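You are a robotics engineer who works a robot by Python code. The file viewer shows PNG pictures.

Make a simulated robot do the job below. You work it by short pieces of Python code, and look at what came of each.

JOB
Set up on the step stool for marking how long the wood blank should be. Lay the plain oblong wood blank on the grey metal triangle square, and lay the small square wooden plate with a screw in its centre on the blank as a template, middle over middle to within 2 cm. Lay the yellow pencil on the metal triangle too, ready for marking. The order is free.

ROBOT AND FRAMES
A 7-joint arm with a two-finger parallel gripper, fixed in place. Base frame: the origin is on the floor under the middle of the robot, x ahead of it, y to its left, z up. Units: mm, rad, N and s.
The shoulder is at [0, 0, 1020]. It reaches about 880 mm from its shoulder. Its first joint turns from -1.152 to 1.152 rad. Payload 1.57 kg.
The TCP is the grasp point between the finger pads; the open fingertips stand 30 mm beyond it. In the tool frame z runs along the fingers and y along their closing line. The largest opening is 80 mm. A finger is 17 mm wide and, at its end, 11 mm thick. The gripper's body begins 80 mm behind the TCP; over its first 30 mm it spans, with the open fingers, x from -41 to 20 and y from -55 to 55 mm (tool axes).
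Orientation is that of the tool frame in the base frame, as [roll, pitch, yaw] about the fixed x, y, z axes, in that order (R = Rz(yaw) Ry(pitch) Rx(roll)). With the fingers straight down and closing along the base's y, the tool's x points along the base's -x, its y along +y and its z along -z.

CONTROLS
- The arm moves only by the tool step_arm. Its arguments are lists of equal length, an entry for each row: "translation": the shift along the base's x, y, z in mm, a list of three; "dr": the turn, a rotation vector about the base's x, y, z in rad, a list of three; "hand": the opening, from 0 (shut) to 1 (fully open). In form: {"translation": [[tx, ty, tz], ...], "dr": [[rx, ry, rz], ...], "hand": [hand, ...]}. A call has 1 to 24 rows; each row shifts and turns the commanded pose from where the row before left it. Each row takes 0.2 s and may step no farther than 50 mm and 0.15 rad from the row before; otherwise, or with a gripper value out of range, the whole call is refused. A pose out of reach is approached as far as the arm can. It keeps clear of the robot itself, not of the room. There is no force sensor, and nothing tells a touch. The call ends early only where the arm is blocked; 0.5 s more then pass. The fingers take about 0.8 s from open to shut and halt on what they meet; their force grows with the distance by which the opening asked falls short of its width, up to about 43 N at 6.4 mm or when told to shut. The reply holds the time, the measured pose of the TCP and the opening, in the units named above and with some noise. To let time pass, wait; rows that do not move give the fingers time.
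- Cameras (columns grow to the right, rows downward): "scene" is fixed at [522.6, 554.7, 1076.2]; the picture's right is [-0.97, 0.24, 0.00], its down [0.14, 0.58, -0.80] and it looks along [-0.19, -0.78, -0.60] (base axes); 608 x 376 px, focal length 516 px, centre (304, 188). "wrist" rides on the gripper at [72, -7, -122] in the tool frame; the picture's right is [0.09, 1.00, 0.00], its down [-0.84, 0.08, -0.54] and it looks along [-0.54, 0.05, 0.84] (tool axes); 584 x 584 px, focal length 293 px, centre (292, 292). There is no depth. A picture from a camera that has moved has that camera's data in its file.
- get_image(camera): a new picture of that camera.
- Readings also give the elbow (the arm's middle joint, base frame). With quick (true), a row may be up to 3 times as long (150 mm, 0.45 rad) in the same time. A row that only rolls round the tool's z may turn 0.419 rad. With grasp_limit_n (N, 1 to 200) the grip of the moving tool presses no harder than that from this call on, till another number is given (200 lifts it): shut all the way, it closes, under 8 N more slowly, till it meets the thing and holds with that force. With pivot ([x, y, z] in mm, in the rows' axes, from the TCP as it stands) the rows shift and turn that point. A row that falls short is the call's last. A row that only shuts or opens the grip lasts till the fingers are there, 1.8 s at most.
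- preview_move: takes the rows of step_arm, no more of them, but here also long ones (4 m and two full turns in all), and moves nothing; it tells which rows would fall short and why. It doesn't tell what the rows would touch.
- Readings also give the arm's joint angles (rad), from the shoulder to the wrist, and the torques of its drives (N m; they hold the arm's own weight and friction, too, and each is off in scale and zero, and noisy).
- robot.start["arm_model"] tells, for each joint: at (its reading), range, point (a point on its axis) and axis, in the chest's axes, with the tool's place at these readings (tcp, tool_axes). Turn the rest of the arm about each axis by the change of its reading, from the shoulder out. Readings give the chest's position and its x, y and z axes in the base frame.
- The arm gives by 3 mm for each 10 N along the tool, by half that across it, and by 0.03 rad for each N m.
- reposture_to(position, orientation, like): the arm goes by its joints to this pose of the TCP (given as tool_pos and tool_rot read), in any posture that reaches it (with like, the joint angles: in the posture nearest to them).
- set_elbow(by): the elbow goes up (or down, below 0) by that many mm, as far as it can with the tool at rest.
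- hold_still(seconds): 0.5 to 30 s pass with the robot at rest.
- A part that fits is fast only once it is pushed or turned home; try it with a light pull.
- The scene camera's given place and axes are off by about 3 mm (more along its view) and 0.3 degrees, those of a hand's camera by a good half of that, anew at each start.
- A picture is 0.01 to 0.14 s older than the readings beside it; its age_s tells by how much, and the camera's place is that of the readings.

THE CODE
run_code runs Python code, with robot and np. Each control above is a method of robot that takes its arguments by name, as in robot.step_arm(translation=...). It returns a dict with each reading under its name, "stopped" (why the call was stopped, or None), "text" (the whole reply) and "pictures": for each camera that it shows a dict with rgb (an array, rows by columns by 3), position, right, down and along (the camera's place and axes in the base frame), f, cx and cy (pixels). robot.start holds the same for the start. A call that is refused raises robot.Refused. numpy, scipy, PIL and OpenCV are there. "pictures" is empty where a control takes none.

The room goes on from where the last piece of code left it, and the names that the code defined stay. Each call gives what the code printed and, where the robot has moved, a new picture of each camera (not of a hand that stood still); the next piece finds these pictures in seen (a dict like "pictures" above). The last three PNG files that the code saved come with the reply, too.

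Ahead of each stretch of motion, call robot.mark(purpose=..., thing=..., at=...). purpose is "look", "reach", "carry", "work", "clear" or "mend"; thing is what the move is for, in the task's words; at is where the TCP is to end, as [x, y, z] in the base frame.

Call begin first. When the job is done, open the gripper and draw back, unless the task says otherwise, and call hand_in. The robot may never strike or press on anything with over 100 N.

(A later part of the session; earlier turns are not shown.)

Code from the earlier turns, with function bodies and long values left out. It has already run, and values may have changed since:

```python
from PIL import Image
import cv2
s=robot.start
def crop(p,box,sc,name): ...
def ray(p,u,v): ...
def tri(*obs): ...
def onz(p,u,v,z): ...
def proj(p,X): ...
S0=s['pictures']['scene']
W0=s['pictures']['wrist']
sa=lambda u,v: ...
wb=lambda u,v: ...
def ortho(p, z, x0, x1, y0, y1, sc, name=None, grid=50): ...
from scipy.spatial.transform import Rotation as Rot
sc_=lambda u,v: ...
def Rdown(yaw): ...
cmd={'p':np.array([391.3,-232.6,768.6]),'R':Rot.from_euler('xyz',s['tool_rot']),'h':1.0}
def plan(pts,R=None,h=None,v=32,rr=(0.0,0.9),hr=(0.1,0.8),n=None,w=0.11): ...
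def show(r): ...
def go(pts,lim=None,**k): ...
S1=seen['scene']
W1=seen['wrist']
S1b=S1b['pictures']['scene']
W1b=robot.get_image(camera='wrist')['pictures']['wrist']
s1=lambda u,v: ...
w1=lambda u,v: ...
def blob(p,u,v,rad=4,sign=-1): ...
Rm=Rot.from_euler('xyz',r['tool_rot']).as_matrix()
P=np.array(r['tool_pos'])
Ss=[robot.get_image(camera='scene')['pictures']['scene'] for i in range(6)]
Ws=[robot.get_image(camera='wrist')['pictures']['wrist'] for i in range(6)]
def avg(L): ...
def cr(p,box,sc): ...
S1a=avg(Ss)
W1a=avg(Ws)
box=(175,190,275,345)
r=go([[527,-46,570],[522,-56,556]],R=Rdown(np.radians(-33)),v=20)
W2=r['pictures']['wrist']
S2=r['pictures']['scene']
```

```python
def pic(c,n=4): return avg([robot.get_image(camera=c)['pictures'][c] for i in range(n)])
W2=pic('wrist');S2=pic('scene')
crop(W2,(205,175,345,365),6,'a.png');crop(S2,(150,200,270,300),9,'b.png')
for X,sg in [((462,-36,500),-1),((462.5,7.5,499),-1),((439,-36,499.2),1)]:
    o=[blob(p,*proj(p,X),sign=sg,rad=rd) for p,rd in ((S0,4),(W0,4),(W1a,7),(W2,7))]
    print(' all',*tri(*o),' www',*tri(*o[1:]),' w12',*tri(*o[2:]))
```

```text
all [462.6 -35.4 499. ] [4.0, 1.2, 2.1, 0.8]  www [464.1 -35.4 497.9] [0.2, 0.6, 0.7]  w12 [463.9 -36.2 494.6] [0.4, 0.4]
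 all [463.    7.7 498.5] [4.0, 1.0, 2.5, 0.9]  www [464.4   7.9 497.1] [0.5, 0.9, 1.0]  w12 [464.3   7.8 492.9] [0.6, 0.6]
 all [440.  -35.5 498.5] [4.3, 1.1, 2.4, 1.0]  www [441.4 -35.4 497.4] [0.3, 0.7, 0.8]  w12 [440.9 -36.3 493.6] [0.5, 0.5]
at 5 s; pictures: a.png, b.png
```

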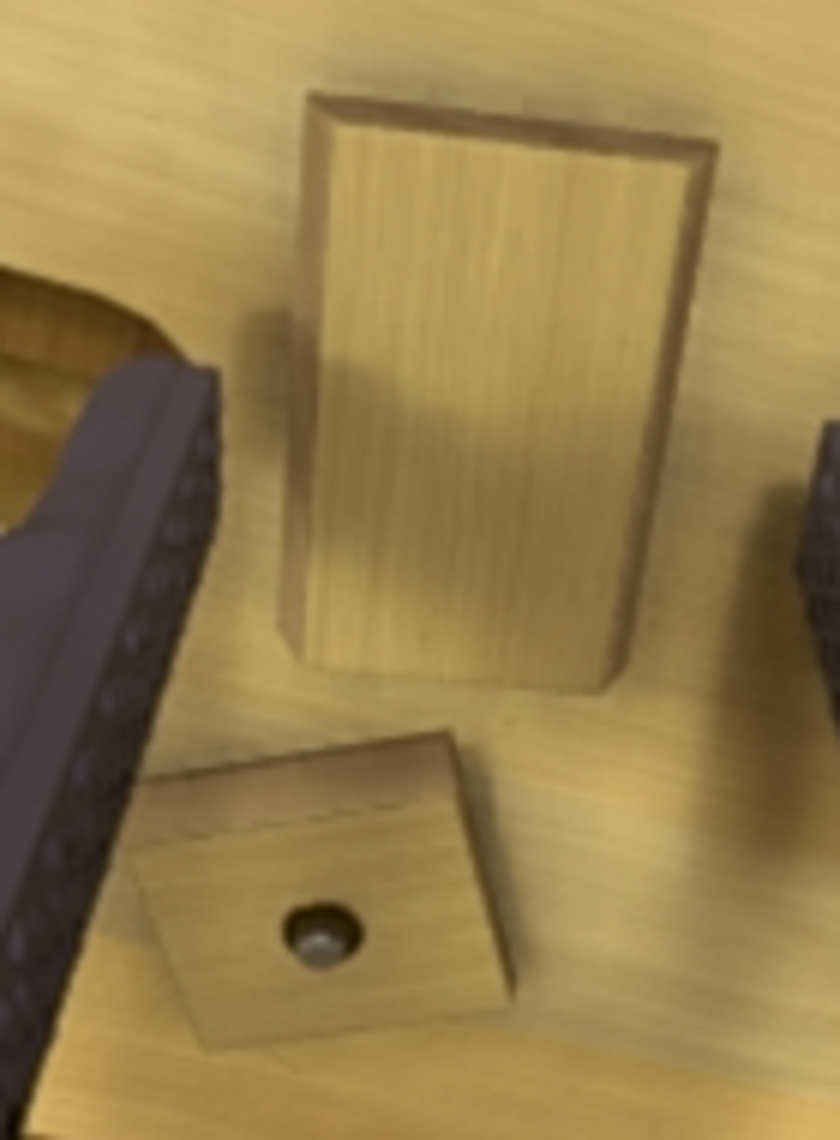

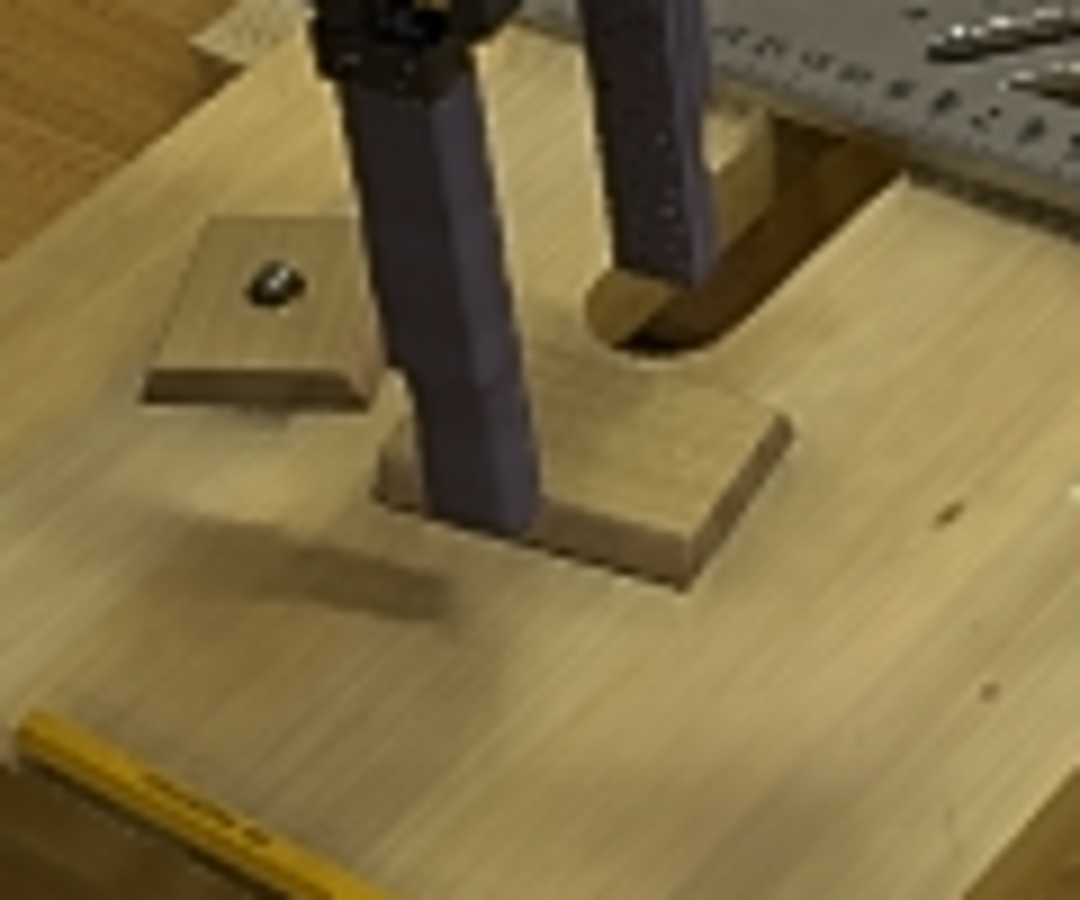

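```python
from scipy.optimize import least_squares
views={'S':S0,'W0':W0,'W1':W1a,'W2':W2}
w2=lambda u,v:(205+u/6,175+v/6)
OBS={}
for n,X,sg in [('k1',(462,-36,499),-1),('k2',(462.5,7.5,499),-1),('k3',(439,-36,499.2),1)]:
    OBS[n]={k:blob(p,*proj(p,X),sign=sg,rad=(4 if k in('S','W0') else 7))[1:] for k,p in views.items()}
OBS['k1']['S']=blob(S2,*proj(S2,(462,-36,499)))[1:]
OBS['c1']={'S':sa(625,58)[1:],'W0':wb(40,563)[1:]}
OBS['c2']={'S':sa(1048,205)[1:],'W0':wb(510,118)[1:]}
OBS['c4']={'S':sa(78,488)[1:],'W0':wb(478,1020)[1:]}
OBS['tip']={'S':sa(460,243)[1:],'W0':wb(326,779)[1:],'W1':(118.5,333.5),'W2':(138.5,324.5)}
OBS['Bt1']={'S':s1(470,452)[1:],'W1':w1(473,576)[1:],'W2':w2(603,694)}
OBS['Bt2']={'S':s1(778,537)[1:],'W1':w1(410,189)[1:],'W2':w2(688,166)}
OBS['Bt3']={'S':s1(868,412)[1:],'W1':w1(157,200)[1:],'W2':w2(331,121)}
OBS['Bb1']={'S':s1(465,497)[1:],'W1':w1(503,548)[1:],'W2':w2(627,663)}
OBS['Bb2']={'S':s1(777,589)[1:],'W1':w1(445,166)[1:],'W2':w2(719,144)}
OBS['Bb3']={'S':s1(886,432)[1:],'W1':w1(152,182)[1:],'W2':w2(308,91)}
OBS['Pb1']={'S':sc_(255,350)[1:],'W1':w1(500,800)[1:],'W2':w2(516,988)}
OBS['Pb2']={'S':sc_(510,357)[1:],'W2':w2(451,730)}
OBS['Pt1']={'S':sc_(275,312)[1:],'W1':w1(488,815)[1:],'W2':w2(511,1008)}
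OBS['Pt2']={'S':sc_(483,313)[1:],'W2':w2(455,792)}
OBS['Pt3']={'S':sc_(545,148)[1:],'W2':w2(127,851)}
OBS['Pt4']={'S':sc_(333,142)[1:],'W2':w2(205,1052)}
# fingertip corners in the scene camera: (view, tool xyz, pixel)
FT=[('W1',(8.5,-28,30),s1(697,403)[1:]),('W1',(-8.5,-28,30),s1(622,372)[1:]),('W2',(8.5,-28,30),(150+697/9,200+290/9)),('W2',(-8.5,-28,30),(150+614/9,200+264/9))]
TP={'W0':(s['tool_pos'],s['tool_rot']),'W1':([544.2,-7.2,579.0],(Rot.from_rotvec([-.0019,.0018,-.0016])*Rdown(np.radians(-42.8))).as_euler('xyz')),'W2':(r['tool_pos'],r['tool_rot'])}
def adj(p,t,w):
    q=dict(p);Rr=Rot.from_rotvec(w);q['position']=p['position']+t
    for k in('right','down','along'):q[k]=Rr.apply(p[k])
    return q
def cams(x,V):
    out={'S':adj(views['S'],x[0:3],x[3:6]/1000)}
    for i,k in enumerate(V):
        Rt=Rot.from_euler('xyz',TP[k][1]);o=12+6*i
        out[k]=adj(views[k],Rt.apply(x[6:9])+x[o:o+3],Rt.apply(x[9:12]/1000)+x[o+3:o+6]/1000)
    return out
def BA():
    V=[k for k in views if k!='S'];names=list(OBS);n0=12+6*len(V)
    X0=np.concatenate([tri(*[(views[k],*uv) for k,uv in OBS[n].items()])[0] for n in names])
    def f(x):
        C=cams(x,V);res=[x[0:3]/3,x[3:6]/4,x[6:9]/1.5,x[9:12]/2.5]
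        for i in range(len(V)):res+=[x[12+6*i:15+6*i]/0.6,x[15+6*i:18+6*i]/1.5]
        for j,n in enumerate(names):
            for k,uv in OBS[n].items():res.append((proj(C[k],x[n0+3*j:n0+3*j+3])-uv)/(1.0 if n[0]=='c' else 0.5))
        for k,t,uv in FT:
            i=V.index(k);X=np.array(TP[k][0])+x[12+6*i:15+6*i]+Rot.from_euler('xyz',TP[k][1]).apply(t)
            res.append((proj(C['S'],X)-uv)/1.2)
        return np.concatenate(res)
    o=least_squares(f,np.r_[np.zeros(n0),X0],loss='soft_l1')
    cov=np.linalg.inv(o.jac.T@o.jac);sd=np.sqrt(np.diag(cov))
    print('cost',o.cost,len(o.fun));print(o.x[:n0].reshape(-1,6))
    PT={n:o.x[n0+3*j:n0+3*j+3] for j,n in enumerate(names)}
    for j,n in enumerate(names):print(n,PT[n],sd[n0+3*j:n0+3*j+3])
    return o.x,cams(o.x,V),PT
xb,C,PT=BA()
print('blank centre',(PT['Bb1']+PT['Bb3'])/2,(PT['Bt1']+PT['Bt3'])/2,np.degrees(np.arctan2(*(PT['Bb2']-PT['Bb1'])[1::-1])))
print('plate centre',np.mean([PT['Pt%d'%i] for i in (1,2,3,4)],0))
```

```text
cost 11.895964069192718 146
[[ 1.4 -1.2 -0.8  1.1 -2.6  2.6]
 [ 0.2 -0.7 -1.1  1.2  0.6  0.4]
 [-0.1 -0.   0.  -0.3  0.2  0.6]
 [-0.5 -0.1  0.4 -1.2  0.1 -0.4]
 [ 0.7  0.1 -0.4  1.   0.1 -0.3]]
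k1 [463.3 -36.1 498.1] [1.  1.3 1.8]
k2 [463.6   7.2 497.3] [1.  1.3 1.7]
k3 [440.6 -36.1 498. ] [1.1 1.3 1.7]
c1 [ 433.6 -333.7  496.7] [1.7 2.1 3.4]
c2 [ 264.1 -162.1  499.1] [1.5 1.7 2.9]
c4 [687.8 -80.6 496.1] [1.8 2.  2.6]
tip [ 529.2 -194.4  500.6] [1.1 1.5 1.7]
Bt1 [558.8 -65.4 506.7] [1.1 1.4 1.9]
Bt2 [508.6 -31.1 506.4] [1.  1.3 1.9]
Bt3 [488.8 -59.7 505.3] [1.  1.4 1.9]
Bb1 [561.  -62.8 498.3] [1.1 1.4 1.9]
Bb2 [510.3 -27.8 498.2] [1.  1.3 1.8]
Bb3 [486.6 -61.8 498. ] [1.  1.4 2. ]
Pb1 [601.  -99.2 497.1] [1.3 1.6 2.1]
Pb2 [560.5 -86.7 496.8] [1.2 1.5 2.1]
Pt1 [597.1 -97.6 505.8] [1.3 1.6 2. ]
Pt2 [563.3 -87.4 506.2] [1.3 1.5 2.1]
Pt3 [ 551.6 -126.6  507. ] [1.3 1.8 2.3]
Pt4 [ 585.9 -138.3  504.7] [1.4 1.8 2.1]
blank centre [523.8 -62.3 498.1] [523.8 -62.6 506. ] 145.4071535185711
plate centre [ 574.5 -112.5  505.9]
at 5 s; pictures: none, as the robot has not moved
```

```python
robot.mark(purpose="reach",thing="plain oblong wood blank",at=[524,-62,530])
r=go([[523.8,-61,545],[524,-62,530.8]],R=Rdown(np.radians(-34.6)),v=12)
r=robot.step_arm(translation=[[0,0,0]],dr=[[0,0,0]],hand=[0.0],grasp_limit_n=10);cmd['h']=0.0;show(r)
W3=pic('wrist');S3=pic('scene');r3=r
crop(W3,(190,170,400,380),5,'a.png');crop(S3,(150,200,270,300),9,'b.png')
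```

```text
t 5.9 pos [523.2, -60.6, 529.9] err [-0.8  1.4 -0.9] roterr(mrad) [4.7 0.4 2.3] w 55.9 stopped None
 q [0.119, 1.415, 0.316, 0.897, 0.005, 0.513, 0.476] tq [0.72, -10.28, -4.94, -3.65, -0.04, -0.08, 0.01]
t 7.7 pos [523.1, -60.6, 529.9] err [-0.9  1.4 -0.9] roterr(mrad) [3.  1.6 7.3] w 41.2 stopped None
 q [0.119, 1.417, 0.316, 0.897, 0.003, 0.513, 0.478] tq [0.37, -10.34, -5.01, -3.63, -0.02, 0.05, 0.05]
at 8 s; pictures: scene, wrist, a.png, b.png
```

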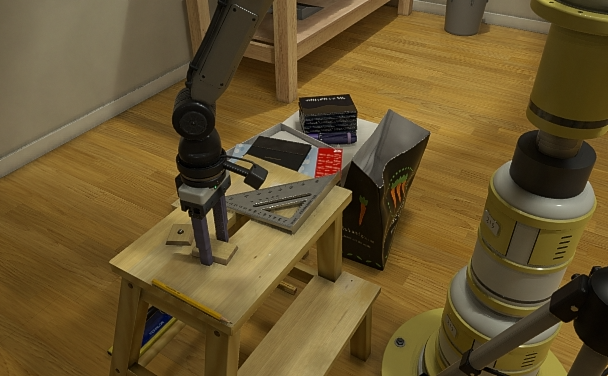

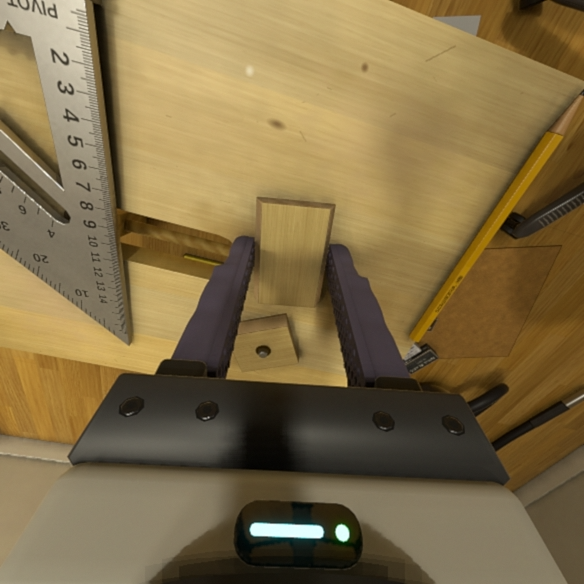

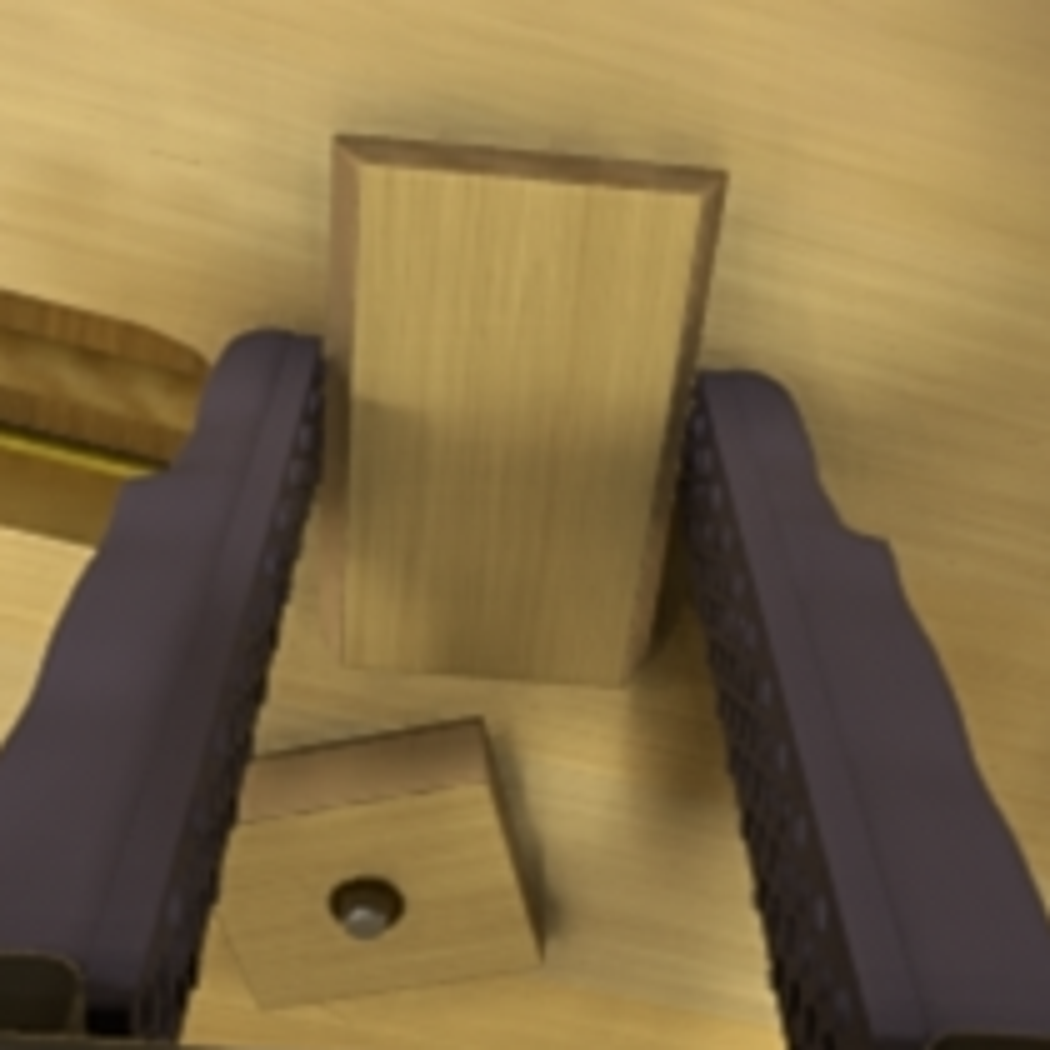

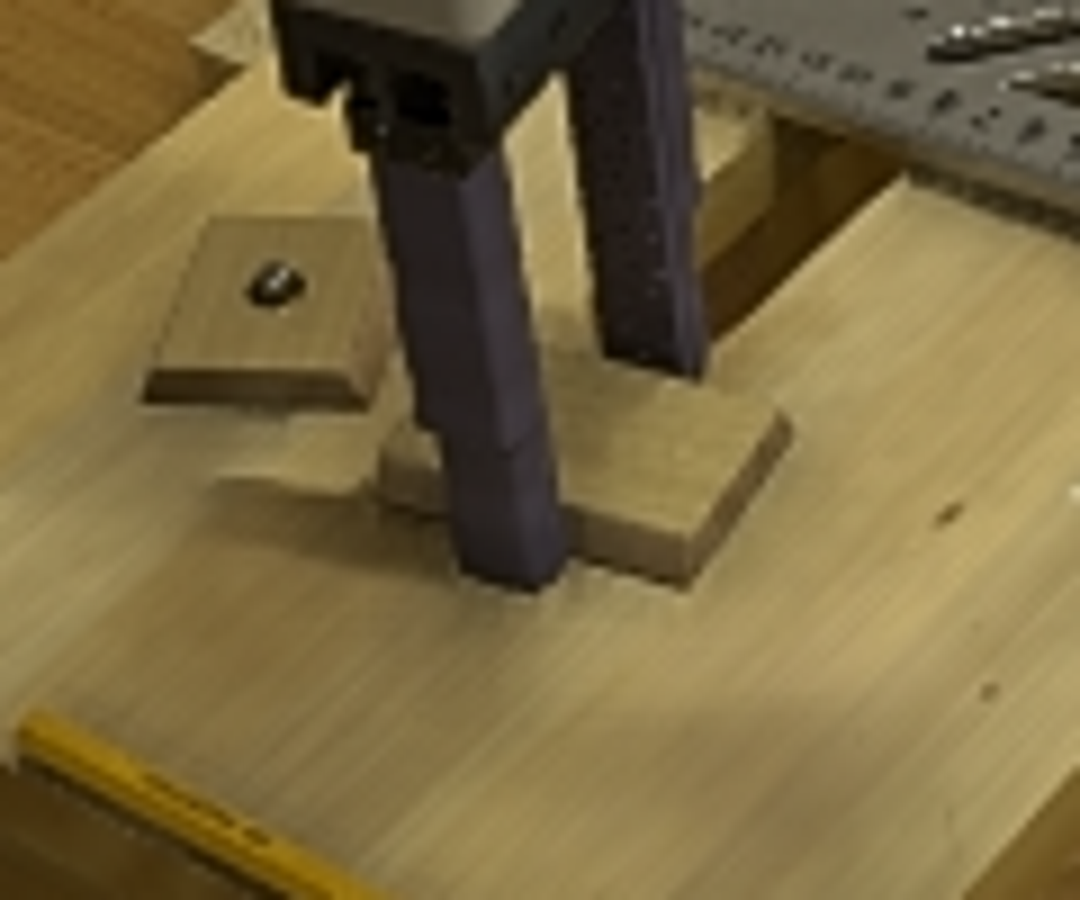

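```python
views['W3']=W3;TP['W3']=(r3['tool_pos'],r3['tool_rot'])
w3=lambda u,v:(190+u/5,170+v/5)
for n,X,sg in [('k1',PT['k1'],-1),('k2',PT['k2'],-1),('k3',PT['k3'],1)]:
    OBS[n]['W3']=blob(W3,*proj(W3,X),sign=sg,rad=8)[1:]
OBS['Pb2']['W3']=w3(481,716);OBS['Pt2']['W3']=w3(489,779);OBS['Pt4']['W3']=w3(263,1009);OBS['Pt1']['W3']=w3(541,962);OBS['tip']['W3']=(131.5,345)
xb,C,PT=BA()
# triangle frame
O=np.array([394.,-73]);U=np.array([0.737,-0.676]);V=np.array([-0.676,-0.737])
def warp(p,X):
    d=X-p['position'];zz=d@p['along'];u=p['cx']+p['f']*(d@p['right'])/zz;v=p['cy']+p['f']*(d@p['down'])/zz
    return cv2.remap(p['rgb'],(u-0.5).astype('f4'),(v-0.5).astype('f4'),cv2.INTER_CUBIC)
def hp(im):
    g=im.astype('f4').mean(2);g=cv2.GaussianBlur(g,(0,0),1.5)-cv2.GaussianBlur(g,(0,0),6);return (g-g.mean())/g.std()
def patch(u0,u1,v0,v1,z):
    uu,vv=np.meshgrid(np.arange(u0,u1,0.4),np.arange(v0,v1,0.4));xy=O+uu[...,None]*U+vv[...,None]*V
    return np.dstack([xy,np.full_like(uu,z)])
for (u0,u1,v0,v1),prs in [((20,50,5,20),[('W0','W2'),('W0','W3'),('W0','W1')]),((50,85,5,20),[('W0','W2'),('W0','W3'),('W0','W1')]),((85,120,5,20),[('W0','W2'),('W0','W3'),('W0','W1')]),((115,150,4,30),[('W0','W2'),('W0','W3'),('W0','W1'),('W0','S')]),((80,110,45,70),[('W0','S')]),((40,70,85,110),[('W0','S')]),((8,35,110,140),[('W0','S')])]:
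    out=[]
    for a,b in prs:
        zs=np.arange(496,520,0.25);c=[(hp(warp(C[a],patch(u0,u1,v0,v1,z)))*hp(warp(C[b],patch(u0,u1,v0,v1,z)))).mean() for z in zs]
        out.append((b,float(zs[np.argmax(c)]),round(float(max(c)),2)))
    print((u0+u1)/2,(v0+v1)/2,out)
```

```text
cost 12.781632461850448 168
[[ 1.3 -1.2 -0.8  1.1 -2.5  2.7]
 [ 0.2 -0.7 -1.1  1.1  0.7  0.4]
 [-0.1  0.   0.  -0.2  0.3  0.6]
 [-0.6 -0.   0.4 -1.1  0.2 -0.3]
 [ 0.6  0.2 -0.4  1.1  0.1  0. ]
 [ 0.1 -0.1 -0.  -0.1 -0.1 -0.5]]
k1 [463.3 -36.  498.2] [0.9 1.2 1.7]
k2 [463.5   7.3 497.3] [1.  1.2 1.6]
k3 [440.6 -36.  498.1] [1.  1.3 1.7]
c1 [ 433.6 -333.6  496.8] [1.7 2.1 3.3]
c2 [ 264.1 -162.   499.2] [1.4 1.7 2.8]
c4 [687.7 -80.5 496.2] [1.8 2.  2.5]
tip [ 529.2 -194.2  500.5] [1.  1.4 1.6]
Bt1 [558.7 -65.2 506.8] [1.  1.3 1.8]
Bt2 [508.5 -31.  506.5] [1.  1.3 1.8]
Bt3 [488.8 -59.6 505.4] [0.9 1.3 1.9]
Bb1 [560.9 -62.6 498.4] [1.  1.3 1.9]
Bb2 [510.2 -27.6 498.3] [0.9 1.3 1.8]
Bb3 [486.6 -61.7 498.1] [0.9 1.4 1.9]
Pb1 [600.9 -99.  497.2] [1.2 1.5 2. ]
Pb2 [560.5 -86.7 496.9] [1.1 1.4 2. ]
Pt1 [597.1 -97.6 505.5] [1.2 1.4 1.8]
Pt2 [563.3 -87.1 506.7] [1.2 1.4 2. ]
Pt3 [ 551.5 -126.4  507.1] [1.3 1.8 2.3]
Pt4 [ 585.8 -137.9  505.1] [1.3 1.7 2. ]
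35.0 12.5 [('W2', 508.75, 0.86), ('W3', 508.75, 0.85), ('W1', 508.75, 0.88)]
67.5 12.5 [('W2', 507.0, 0.8), ('W3', 507.25, 0.8), ('W1', 507.0, 0.86)]
102.5 12.5 [('W2', 505.25, 0.75), ('W3', 505.5, 0.77), ('W1', 505.5, 0.86)]
132.5 17.0 [('W2', 503.75, 0.7), ('W3', 504.0, 0.72), ('W1', 504.0, 0.83), ('S', 504.5, 0.77)]
95.0 57.5 [('S', 506.25, 0.75)]
55.0 97.5 [('S', 507.5, 0.77)]
21.5 125.0 [('S', 509.25, 0.81)]
at 8 s; pictures: none, as the robot has not moved
```

```python
def blade(x,y): return 510.5-0.049*((np.stack([x,y],-1)-O)@U)
def bortho(p,x0=260,x1=550,y0=-230,y1=-50,sc=4):
    Y,X=np.meshgrid(np.arange(y0,y1,1/sc),np.arange(x0,x1,1/sc))
    im=np.ascontiguousarray(warp(p,np.dstack([X,Y,blade(X,Y)])))
    for x in range(300,x1,50):
        for y in range(-200,y1,50):cv2.drawMarker(im,(int((y-y0)*sc),int((x-x0)*sc)),(0,255,255),cv2.MARKER_CROSS,9,1)
    return im,lambda q:(int((q[1]-y0)*sc),int((q[0]-x0)*sc))
im,px=bortho(C['W0']);im2,_=bortho(C['S'])
def rect(im,c,ang,a,b,col):
    e=np.array([np.cos(ang),np.sin(ang)]);f=np.array([-e[1],e[0]])
    cv2.polylines(im,[np.array([px(np.array(c)+i*a/2*e+j*b/2*f) for i,j in((1,1),(1,-1),(-1,-1),(-1,1))])],True,col,1)
for I in(im,im2):
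    rect(I,(378,-177),np.radians(3),60,41,(255,0,0));rect(I,O+84*U+14*V,np.arctan2(U[1],U[0]),146,7.5,(255,255,0))
Image.fromarray(np.hstack([im,im2])).save('a.png')
```

```text
at 8 s; pictures: a.png
```

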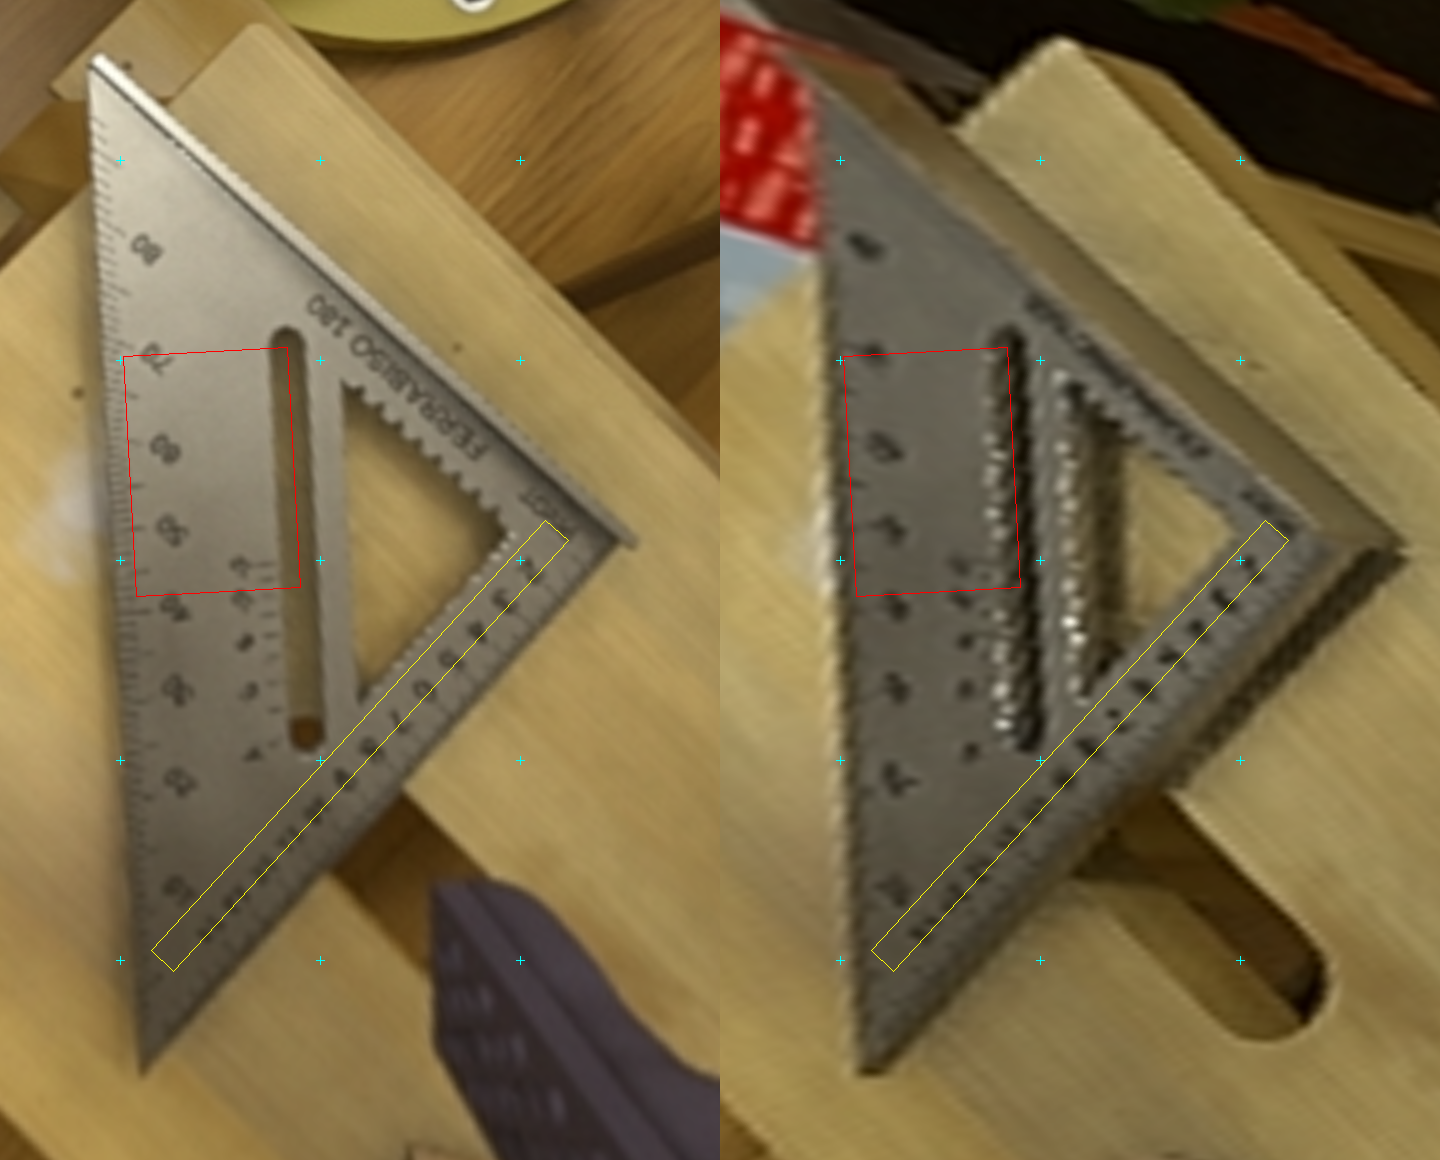

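```python
nb=np.array([0.049*U[0],0.049*U[1],1]);nb/=np.linalg.norm(nb)
ax=np.cross([0,0,1],nb);Rt=Rot.from_rotvec(ax/np.linalg.norm(ax)*np.arcsin(np.linalg.norm(ax)))
cb=np.array([375,-174,float(blade(np.array(375.),np.array(-174.)))]);tb=cb+31.7*nb;print(cb,tb)
robot.mark(purpose="carry",thing="plain oblong wood blank",at=tb.round().tolist())
k=dict(R=Rt*Rdown(np.radians(3)),v=28,rr=(0.2,0.9))
pts=[[522,-63.5,552],[490,-88,576],[410,-149,576],tb+[0,0,14]]
rows,new,Q=plan(pts,**k);pv=robot.preview_move(**rows)['text'];print(pv,len(Q))
assert 'every row' in pv
r=go(pts,**k);r4=r
W4=pic('wrist');S4=pic('scene')
crop(W4,(150,120,440,380),4,'a.png');crop(S4,(200,130,350,250),8,'b.png')
```

```text
[ 375.  -174.   507.8] [ 376.1 -175.   539.5]
every row is in reach 14
t 10.6 pos [375.1, -173.7, 553.2] err [-1.   1.3 -0.3] roterr(mrad) [-5.4  0.4 -2.2] w 41.2 stopped None
 q [0.44, 1.1, 0.579, 1.29, 0.042, 0.216, -0.531] tq [0.47, -8.93, -4.12, -1.78, -0.17, 0.0, 0.09]
at 11 s; pictures: scene, wrist, a.png, b.png
```

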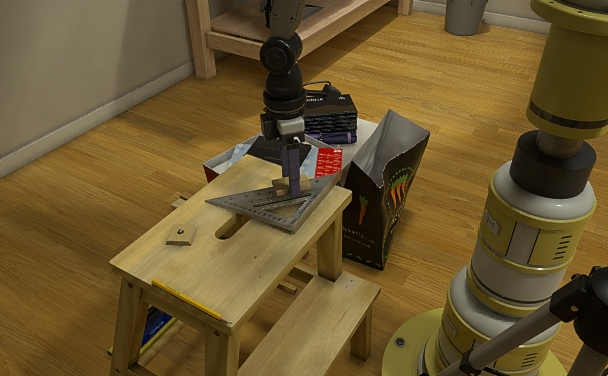

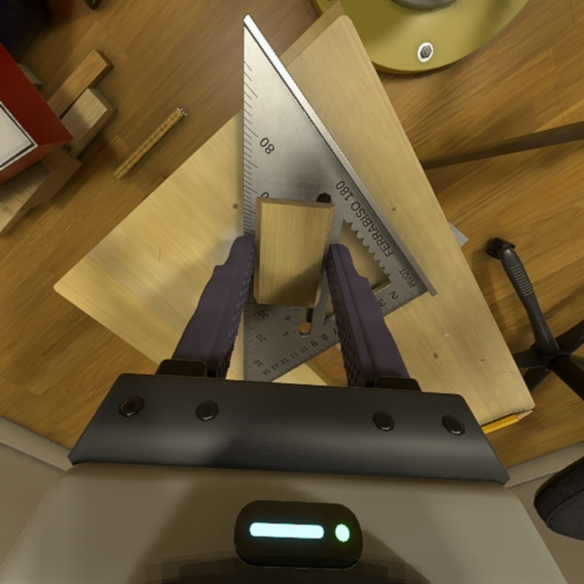

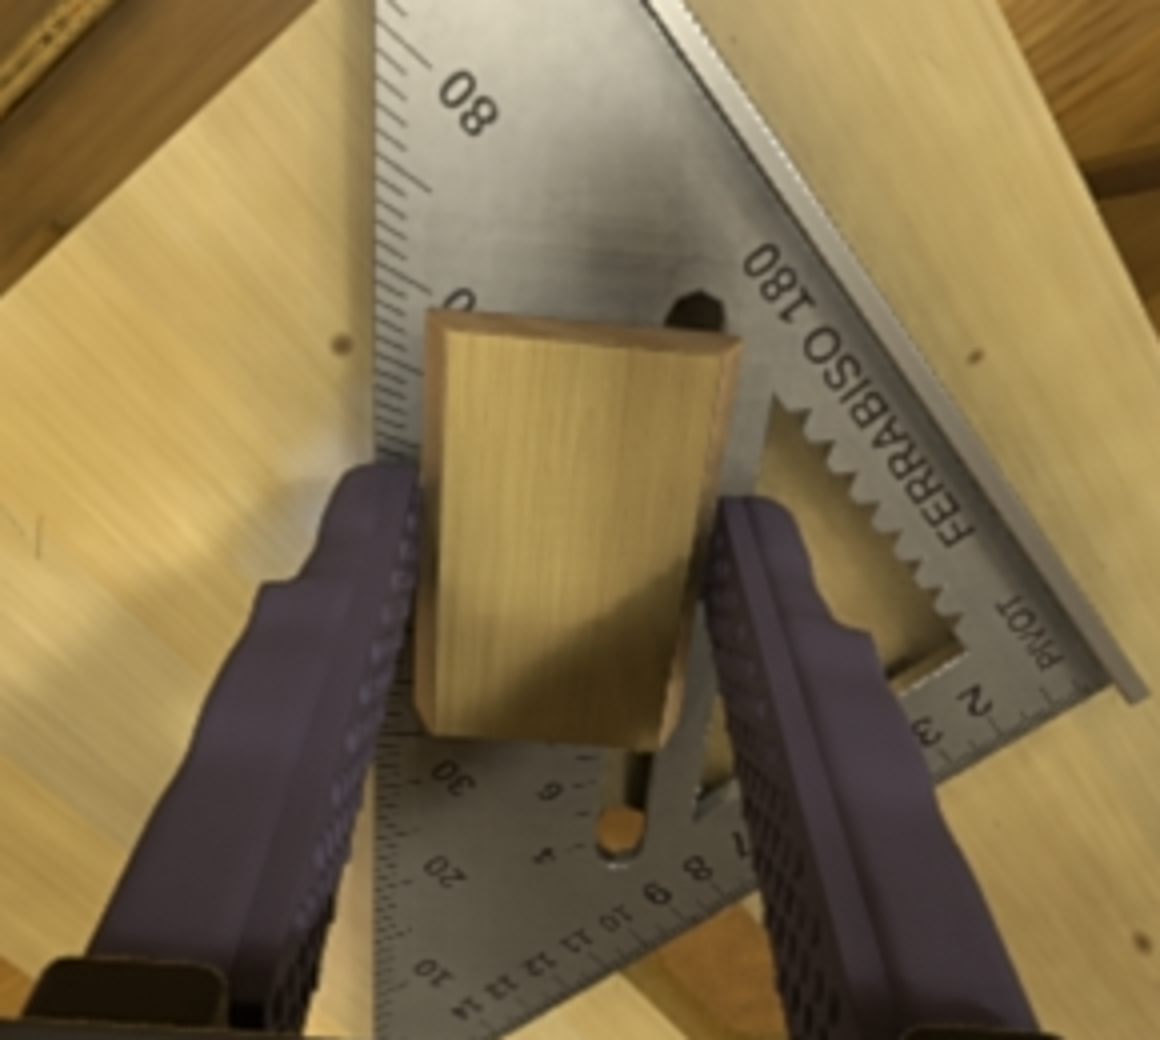

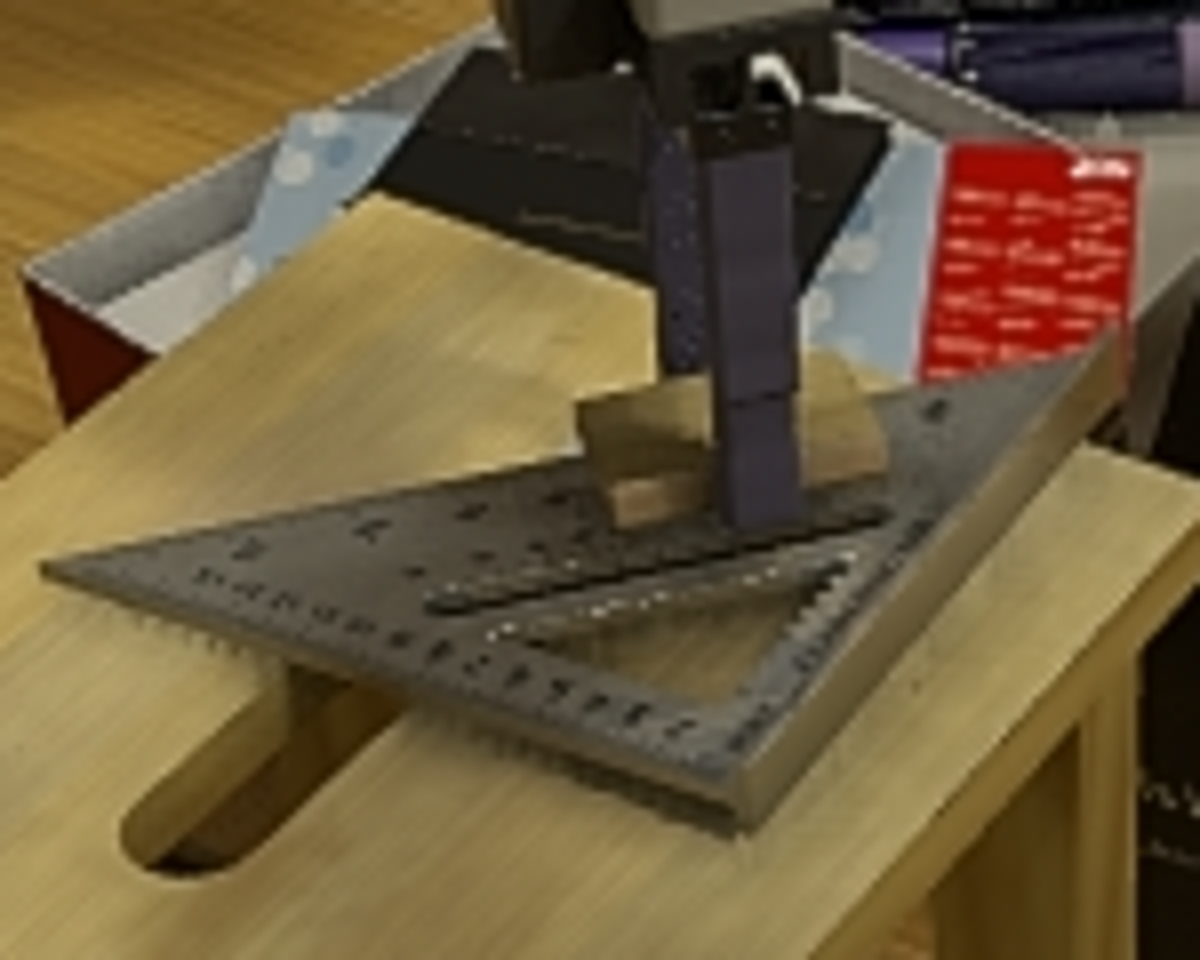

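```python
r=go([tb+[0.5,-0.5,0.6]],n=4)
robot.mark(purpose="clear",thing="plain oblong wood blank",at=[376,-175,570])
r=robot.step_arm(translation=[[0,0,0]],dr=[[0,0,0]],hand=[0.70]);cmd['h']=0.70;show(r);r5=r
W5=pic('wrist');S5=pic('scene')
crop(W5,(150,120,440,380),4,'a.png');crop(S5,(200,130,350,250),8,'b.png')
```

```text
t 11.7 pos [375.8, -178.0, 538.7] err [-0.8 -2.5 -1.4] roterr(mrad) [-5.4  0.4 -2.2] w 41.2 stopped None
 q [0.445, 1.14, 0.572, 1.255, 0.037, 0.218, -0.532] tq [-0.03, -8.41, -3.96, -2.45, 0.01, 0.01, 0.1]
t 12.3 pos [375.9, -177.9, 538.6] err [-0.7 -2.4 -1.5] roterr(mrad) [-5.4  0.4 -2.2] w 56.3 stopped None
 q [0.443, 1.141, 0.572, 1.255, 0.038, 0.218, -0.531] tq [0.62, -8.82, -4.14, -1.9, -0.05, 0.12, 0.05]
at 12 s; pictures: scene, wrist, a.png, b.png
```

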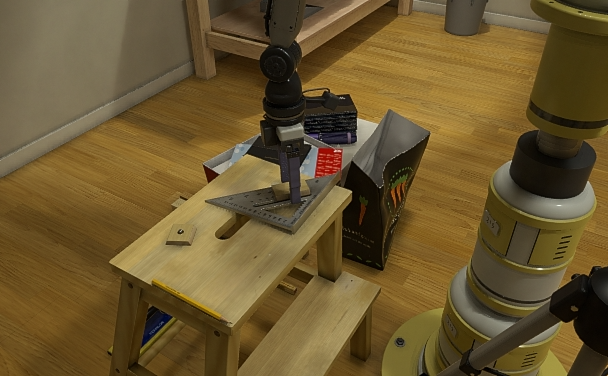

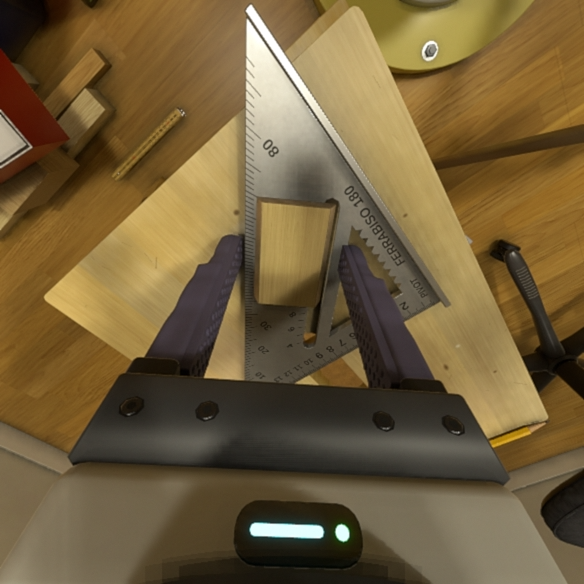

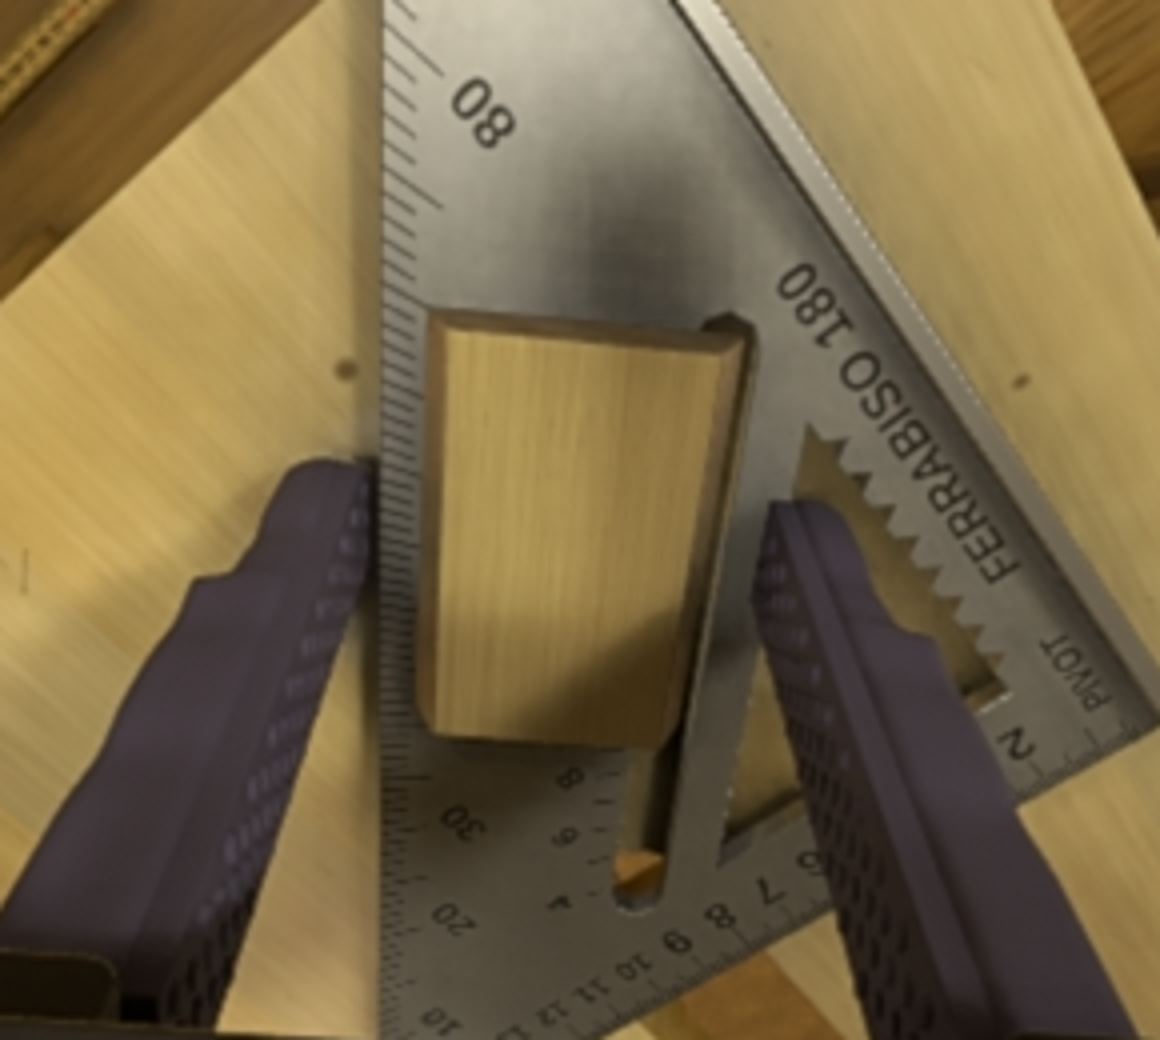

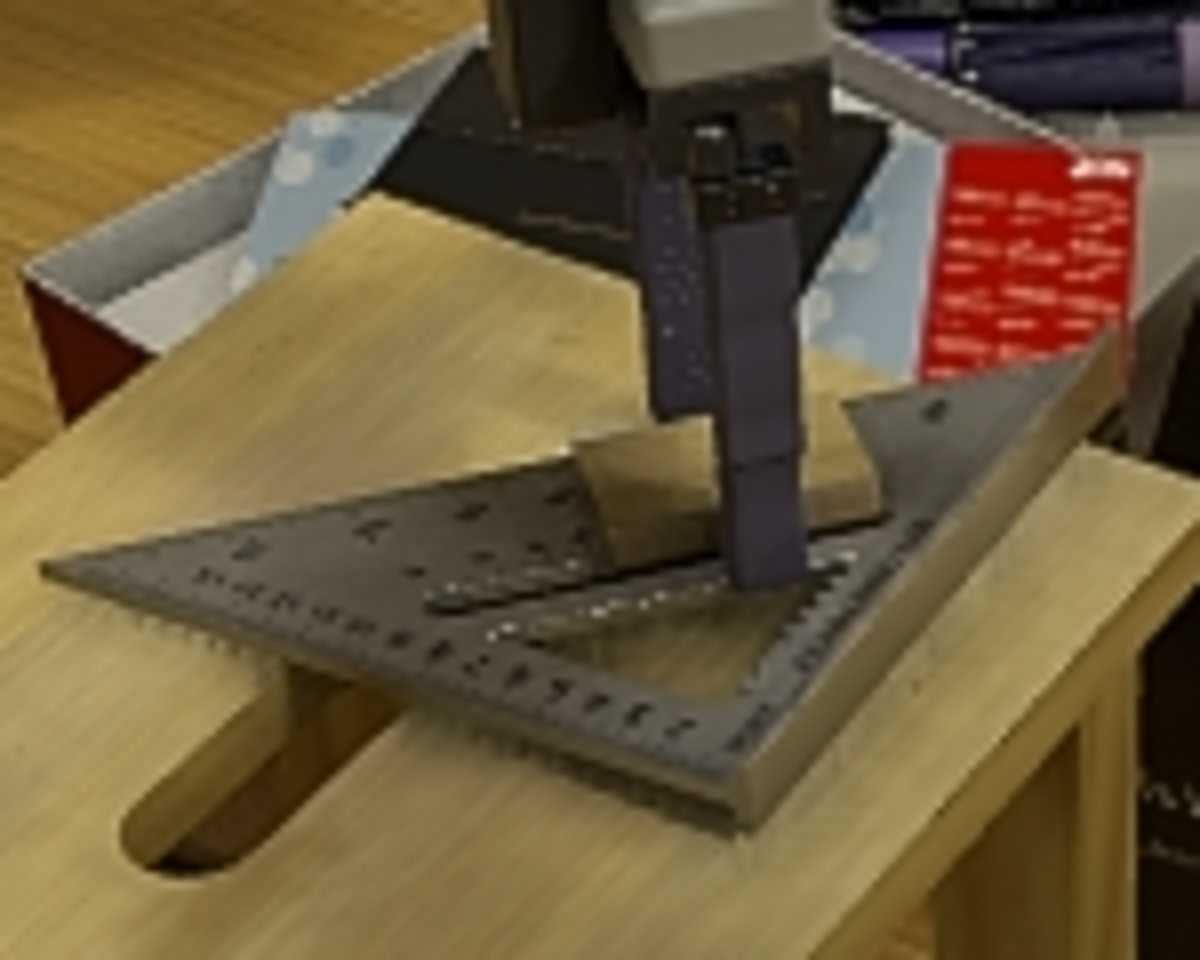

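```python
robot.mark(purpose="reach",thing="small square wooden plate with a screw",at=[574,-112,530])
k=dict(R=Rdown(np.radians(-17)),v=32,rr=(0.2,0.9))
pts=[[378,-176.5,562],[420,-163,584],[540,-124,580],[575,-112.4,555]]
rows,new,Q=plan(pts,**k);pv=robot.preview_move(**rows)['text'];print(pv,len(Q));print(Q)
assert 'every row' in pv
r=go(pts,**k);r6=r
W6=pic('wrist');S6=pic('scene')
crop(W6,(200,160,390,330),6,'a.png');crop(S6,(150,150,350,270),6,'b.png')
```

```text
every row is in reach 13
[[ 376.6 -175.5  540.1]
 [ 376.7 -176.   544.9]
 [ 377.5 -176.5  558.2]
 [ 388.3 -173.4  573.7]
 [ 410.5 -166.1  582.8]
 [ 437.7 -157.3  583.9]
 [ 466.6 -147.9  583.5]
 [ 495.5 -138.6  582.6]
 [ 522.7 -129.7  581.2]
 [ 546.5 -121.9  578.4]
 [ 562.3 -116.6  567.3]
 [ 571.6 -113.5  558.3]
 [ 575.  -112.4  555. ]]
t 15.0 pos [574.8, -111.7, 555.6] err [-0.2  0.7  0.6] roterr(mrad) [ 0.6  4.  -0.9] w 56.3 stopped None
 q [0.19, 1.562, 0.162, 0.642, -0.002, 0.778, 0.106] tq [0.86, -10.95, -5.7, -4.83, 0.04, 0.07, -0.03]
at 15 s; pictures: scene, wrist, a.png, b.png
```

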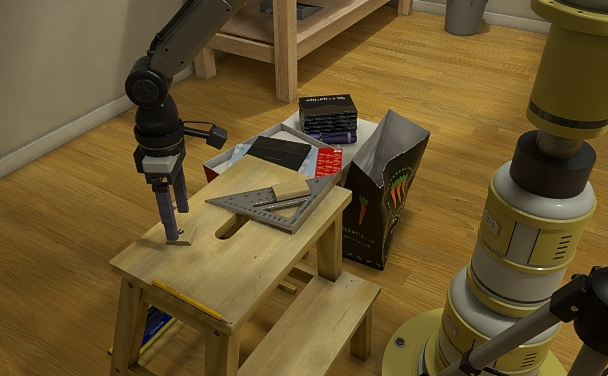

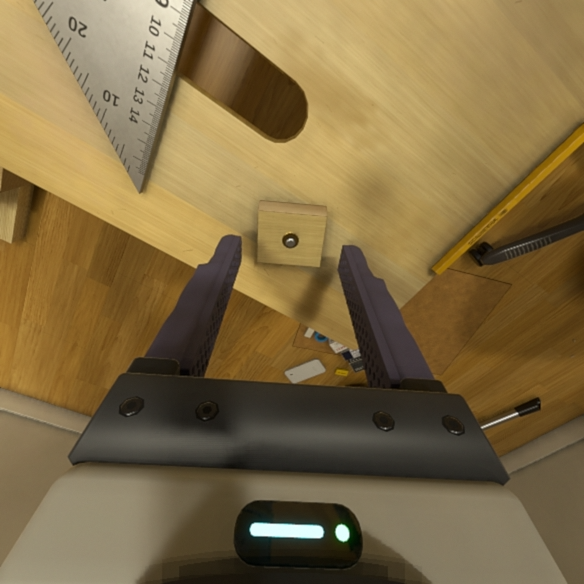

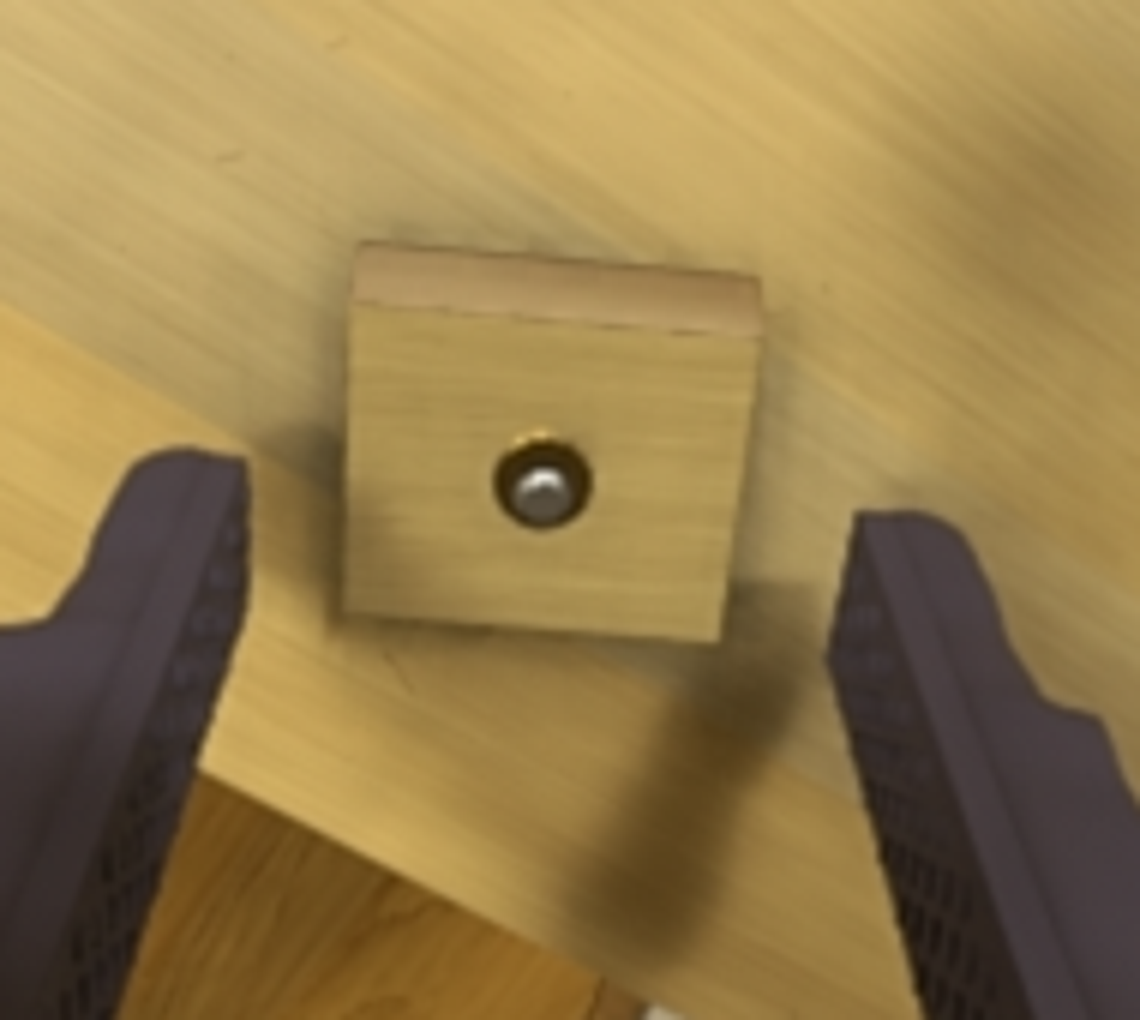

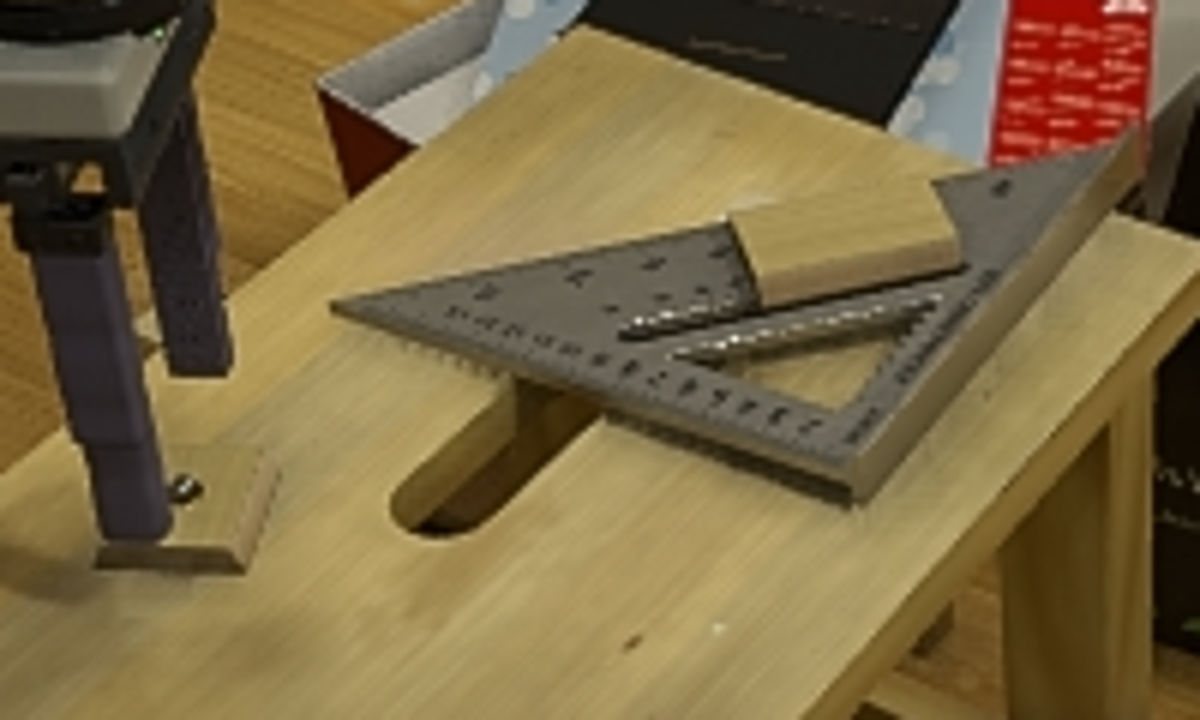

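```python
def wadj(p,r):
    Rq=Rot.from_euler('xyz',r['tool_rot']);return adj(p,Rq.apply(xb[6:9]),Rq.apply(xb[9:12]/1000))
def sadj(p): return adj(p,xb[0:3],xb[3:6]/1000)
A=wadj(W6,r6)
T=np.array([onz(A,200+u/6,160+v/6,506.3) for u,v in [(352,299),(761,336),(720,643),(343,612)]]);print(T,T.mean(0),np.degrees(np.arctan2(*(T[1]-T[0]+T[2]-T[3])[1::-1])))
A=wadj(W5,r5)
T=np.array([onz(A,150+u/4,120+v/4,516) for u,v in [(446,331),(716,354),(664,748),(436,735)]]);print('blank',T,T.mean(0))
A=sadj(S6)
T=np.array([onz(A,150+u/6,150+v/6,516) for u,v in [(727,214),(758,276),(958,237),(930,178)]]);print('blank S',T,T.mean(0))
```

```text
[[ 551.8 -127.8  506.3]
 [ 563.9  -88.3  506.3]
 [ 597.6  -97.7  506.3]
 [ 585.3 -138.   506.3]] [ 574.7 -113.   506.3] 73.02094642014868
blank [[ 347.1 -195.   516. ]
 [ 345.3 -160.4  516. ]
 [ 406.2 -155.9  516. ]
 [ 408.1 -191.1  516. ]] [ 376.7 -175.6  516. ]
blank S [[ 408.1 -191.8  516. ]
 [ 404.8 -159.5  516. ]
 [ 343.  -164.1  516. ]
 [ 344.1 -195.3  516. ]] [ 375.  -177.7  516. ]
at 15 s; pictures: none, as the robot has not moved
```

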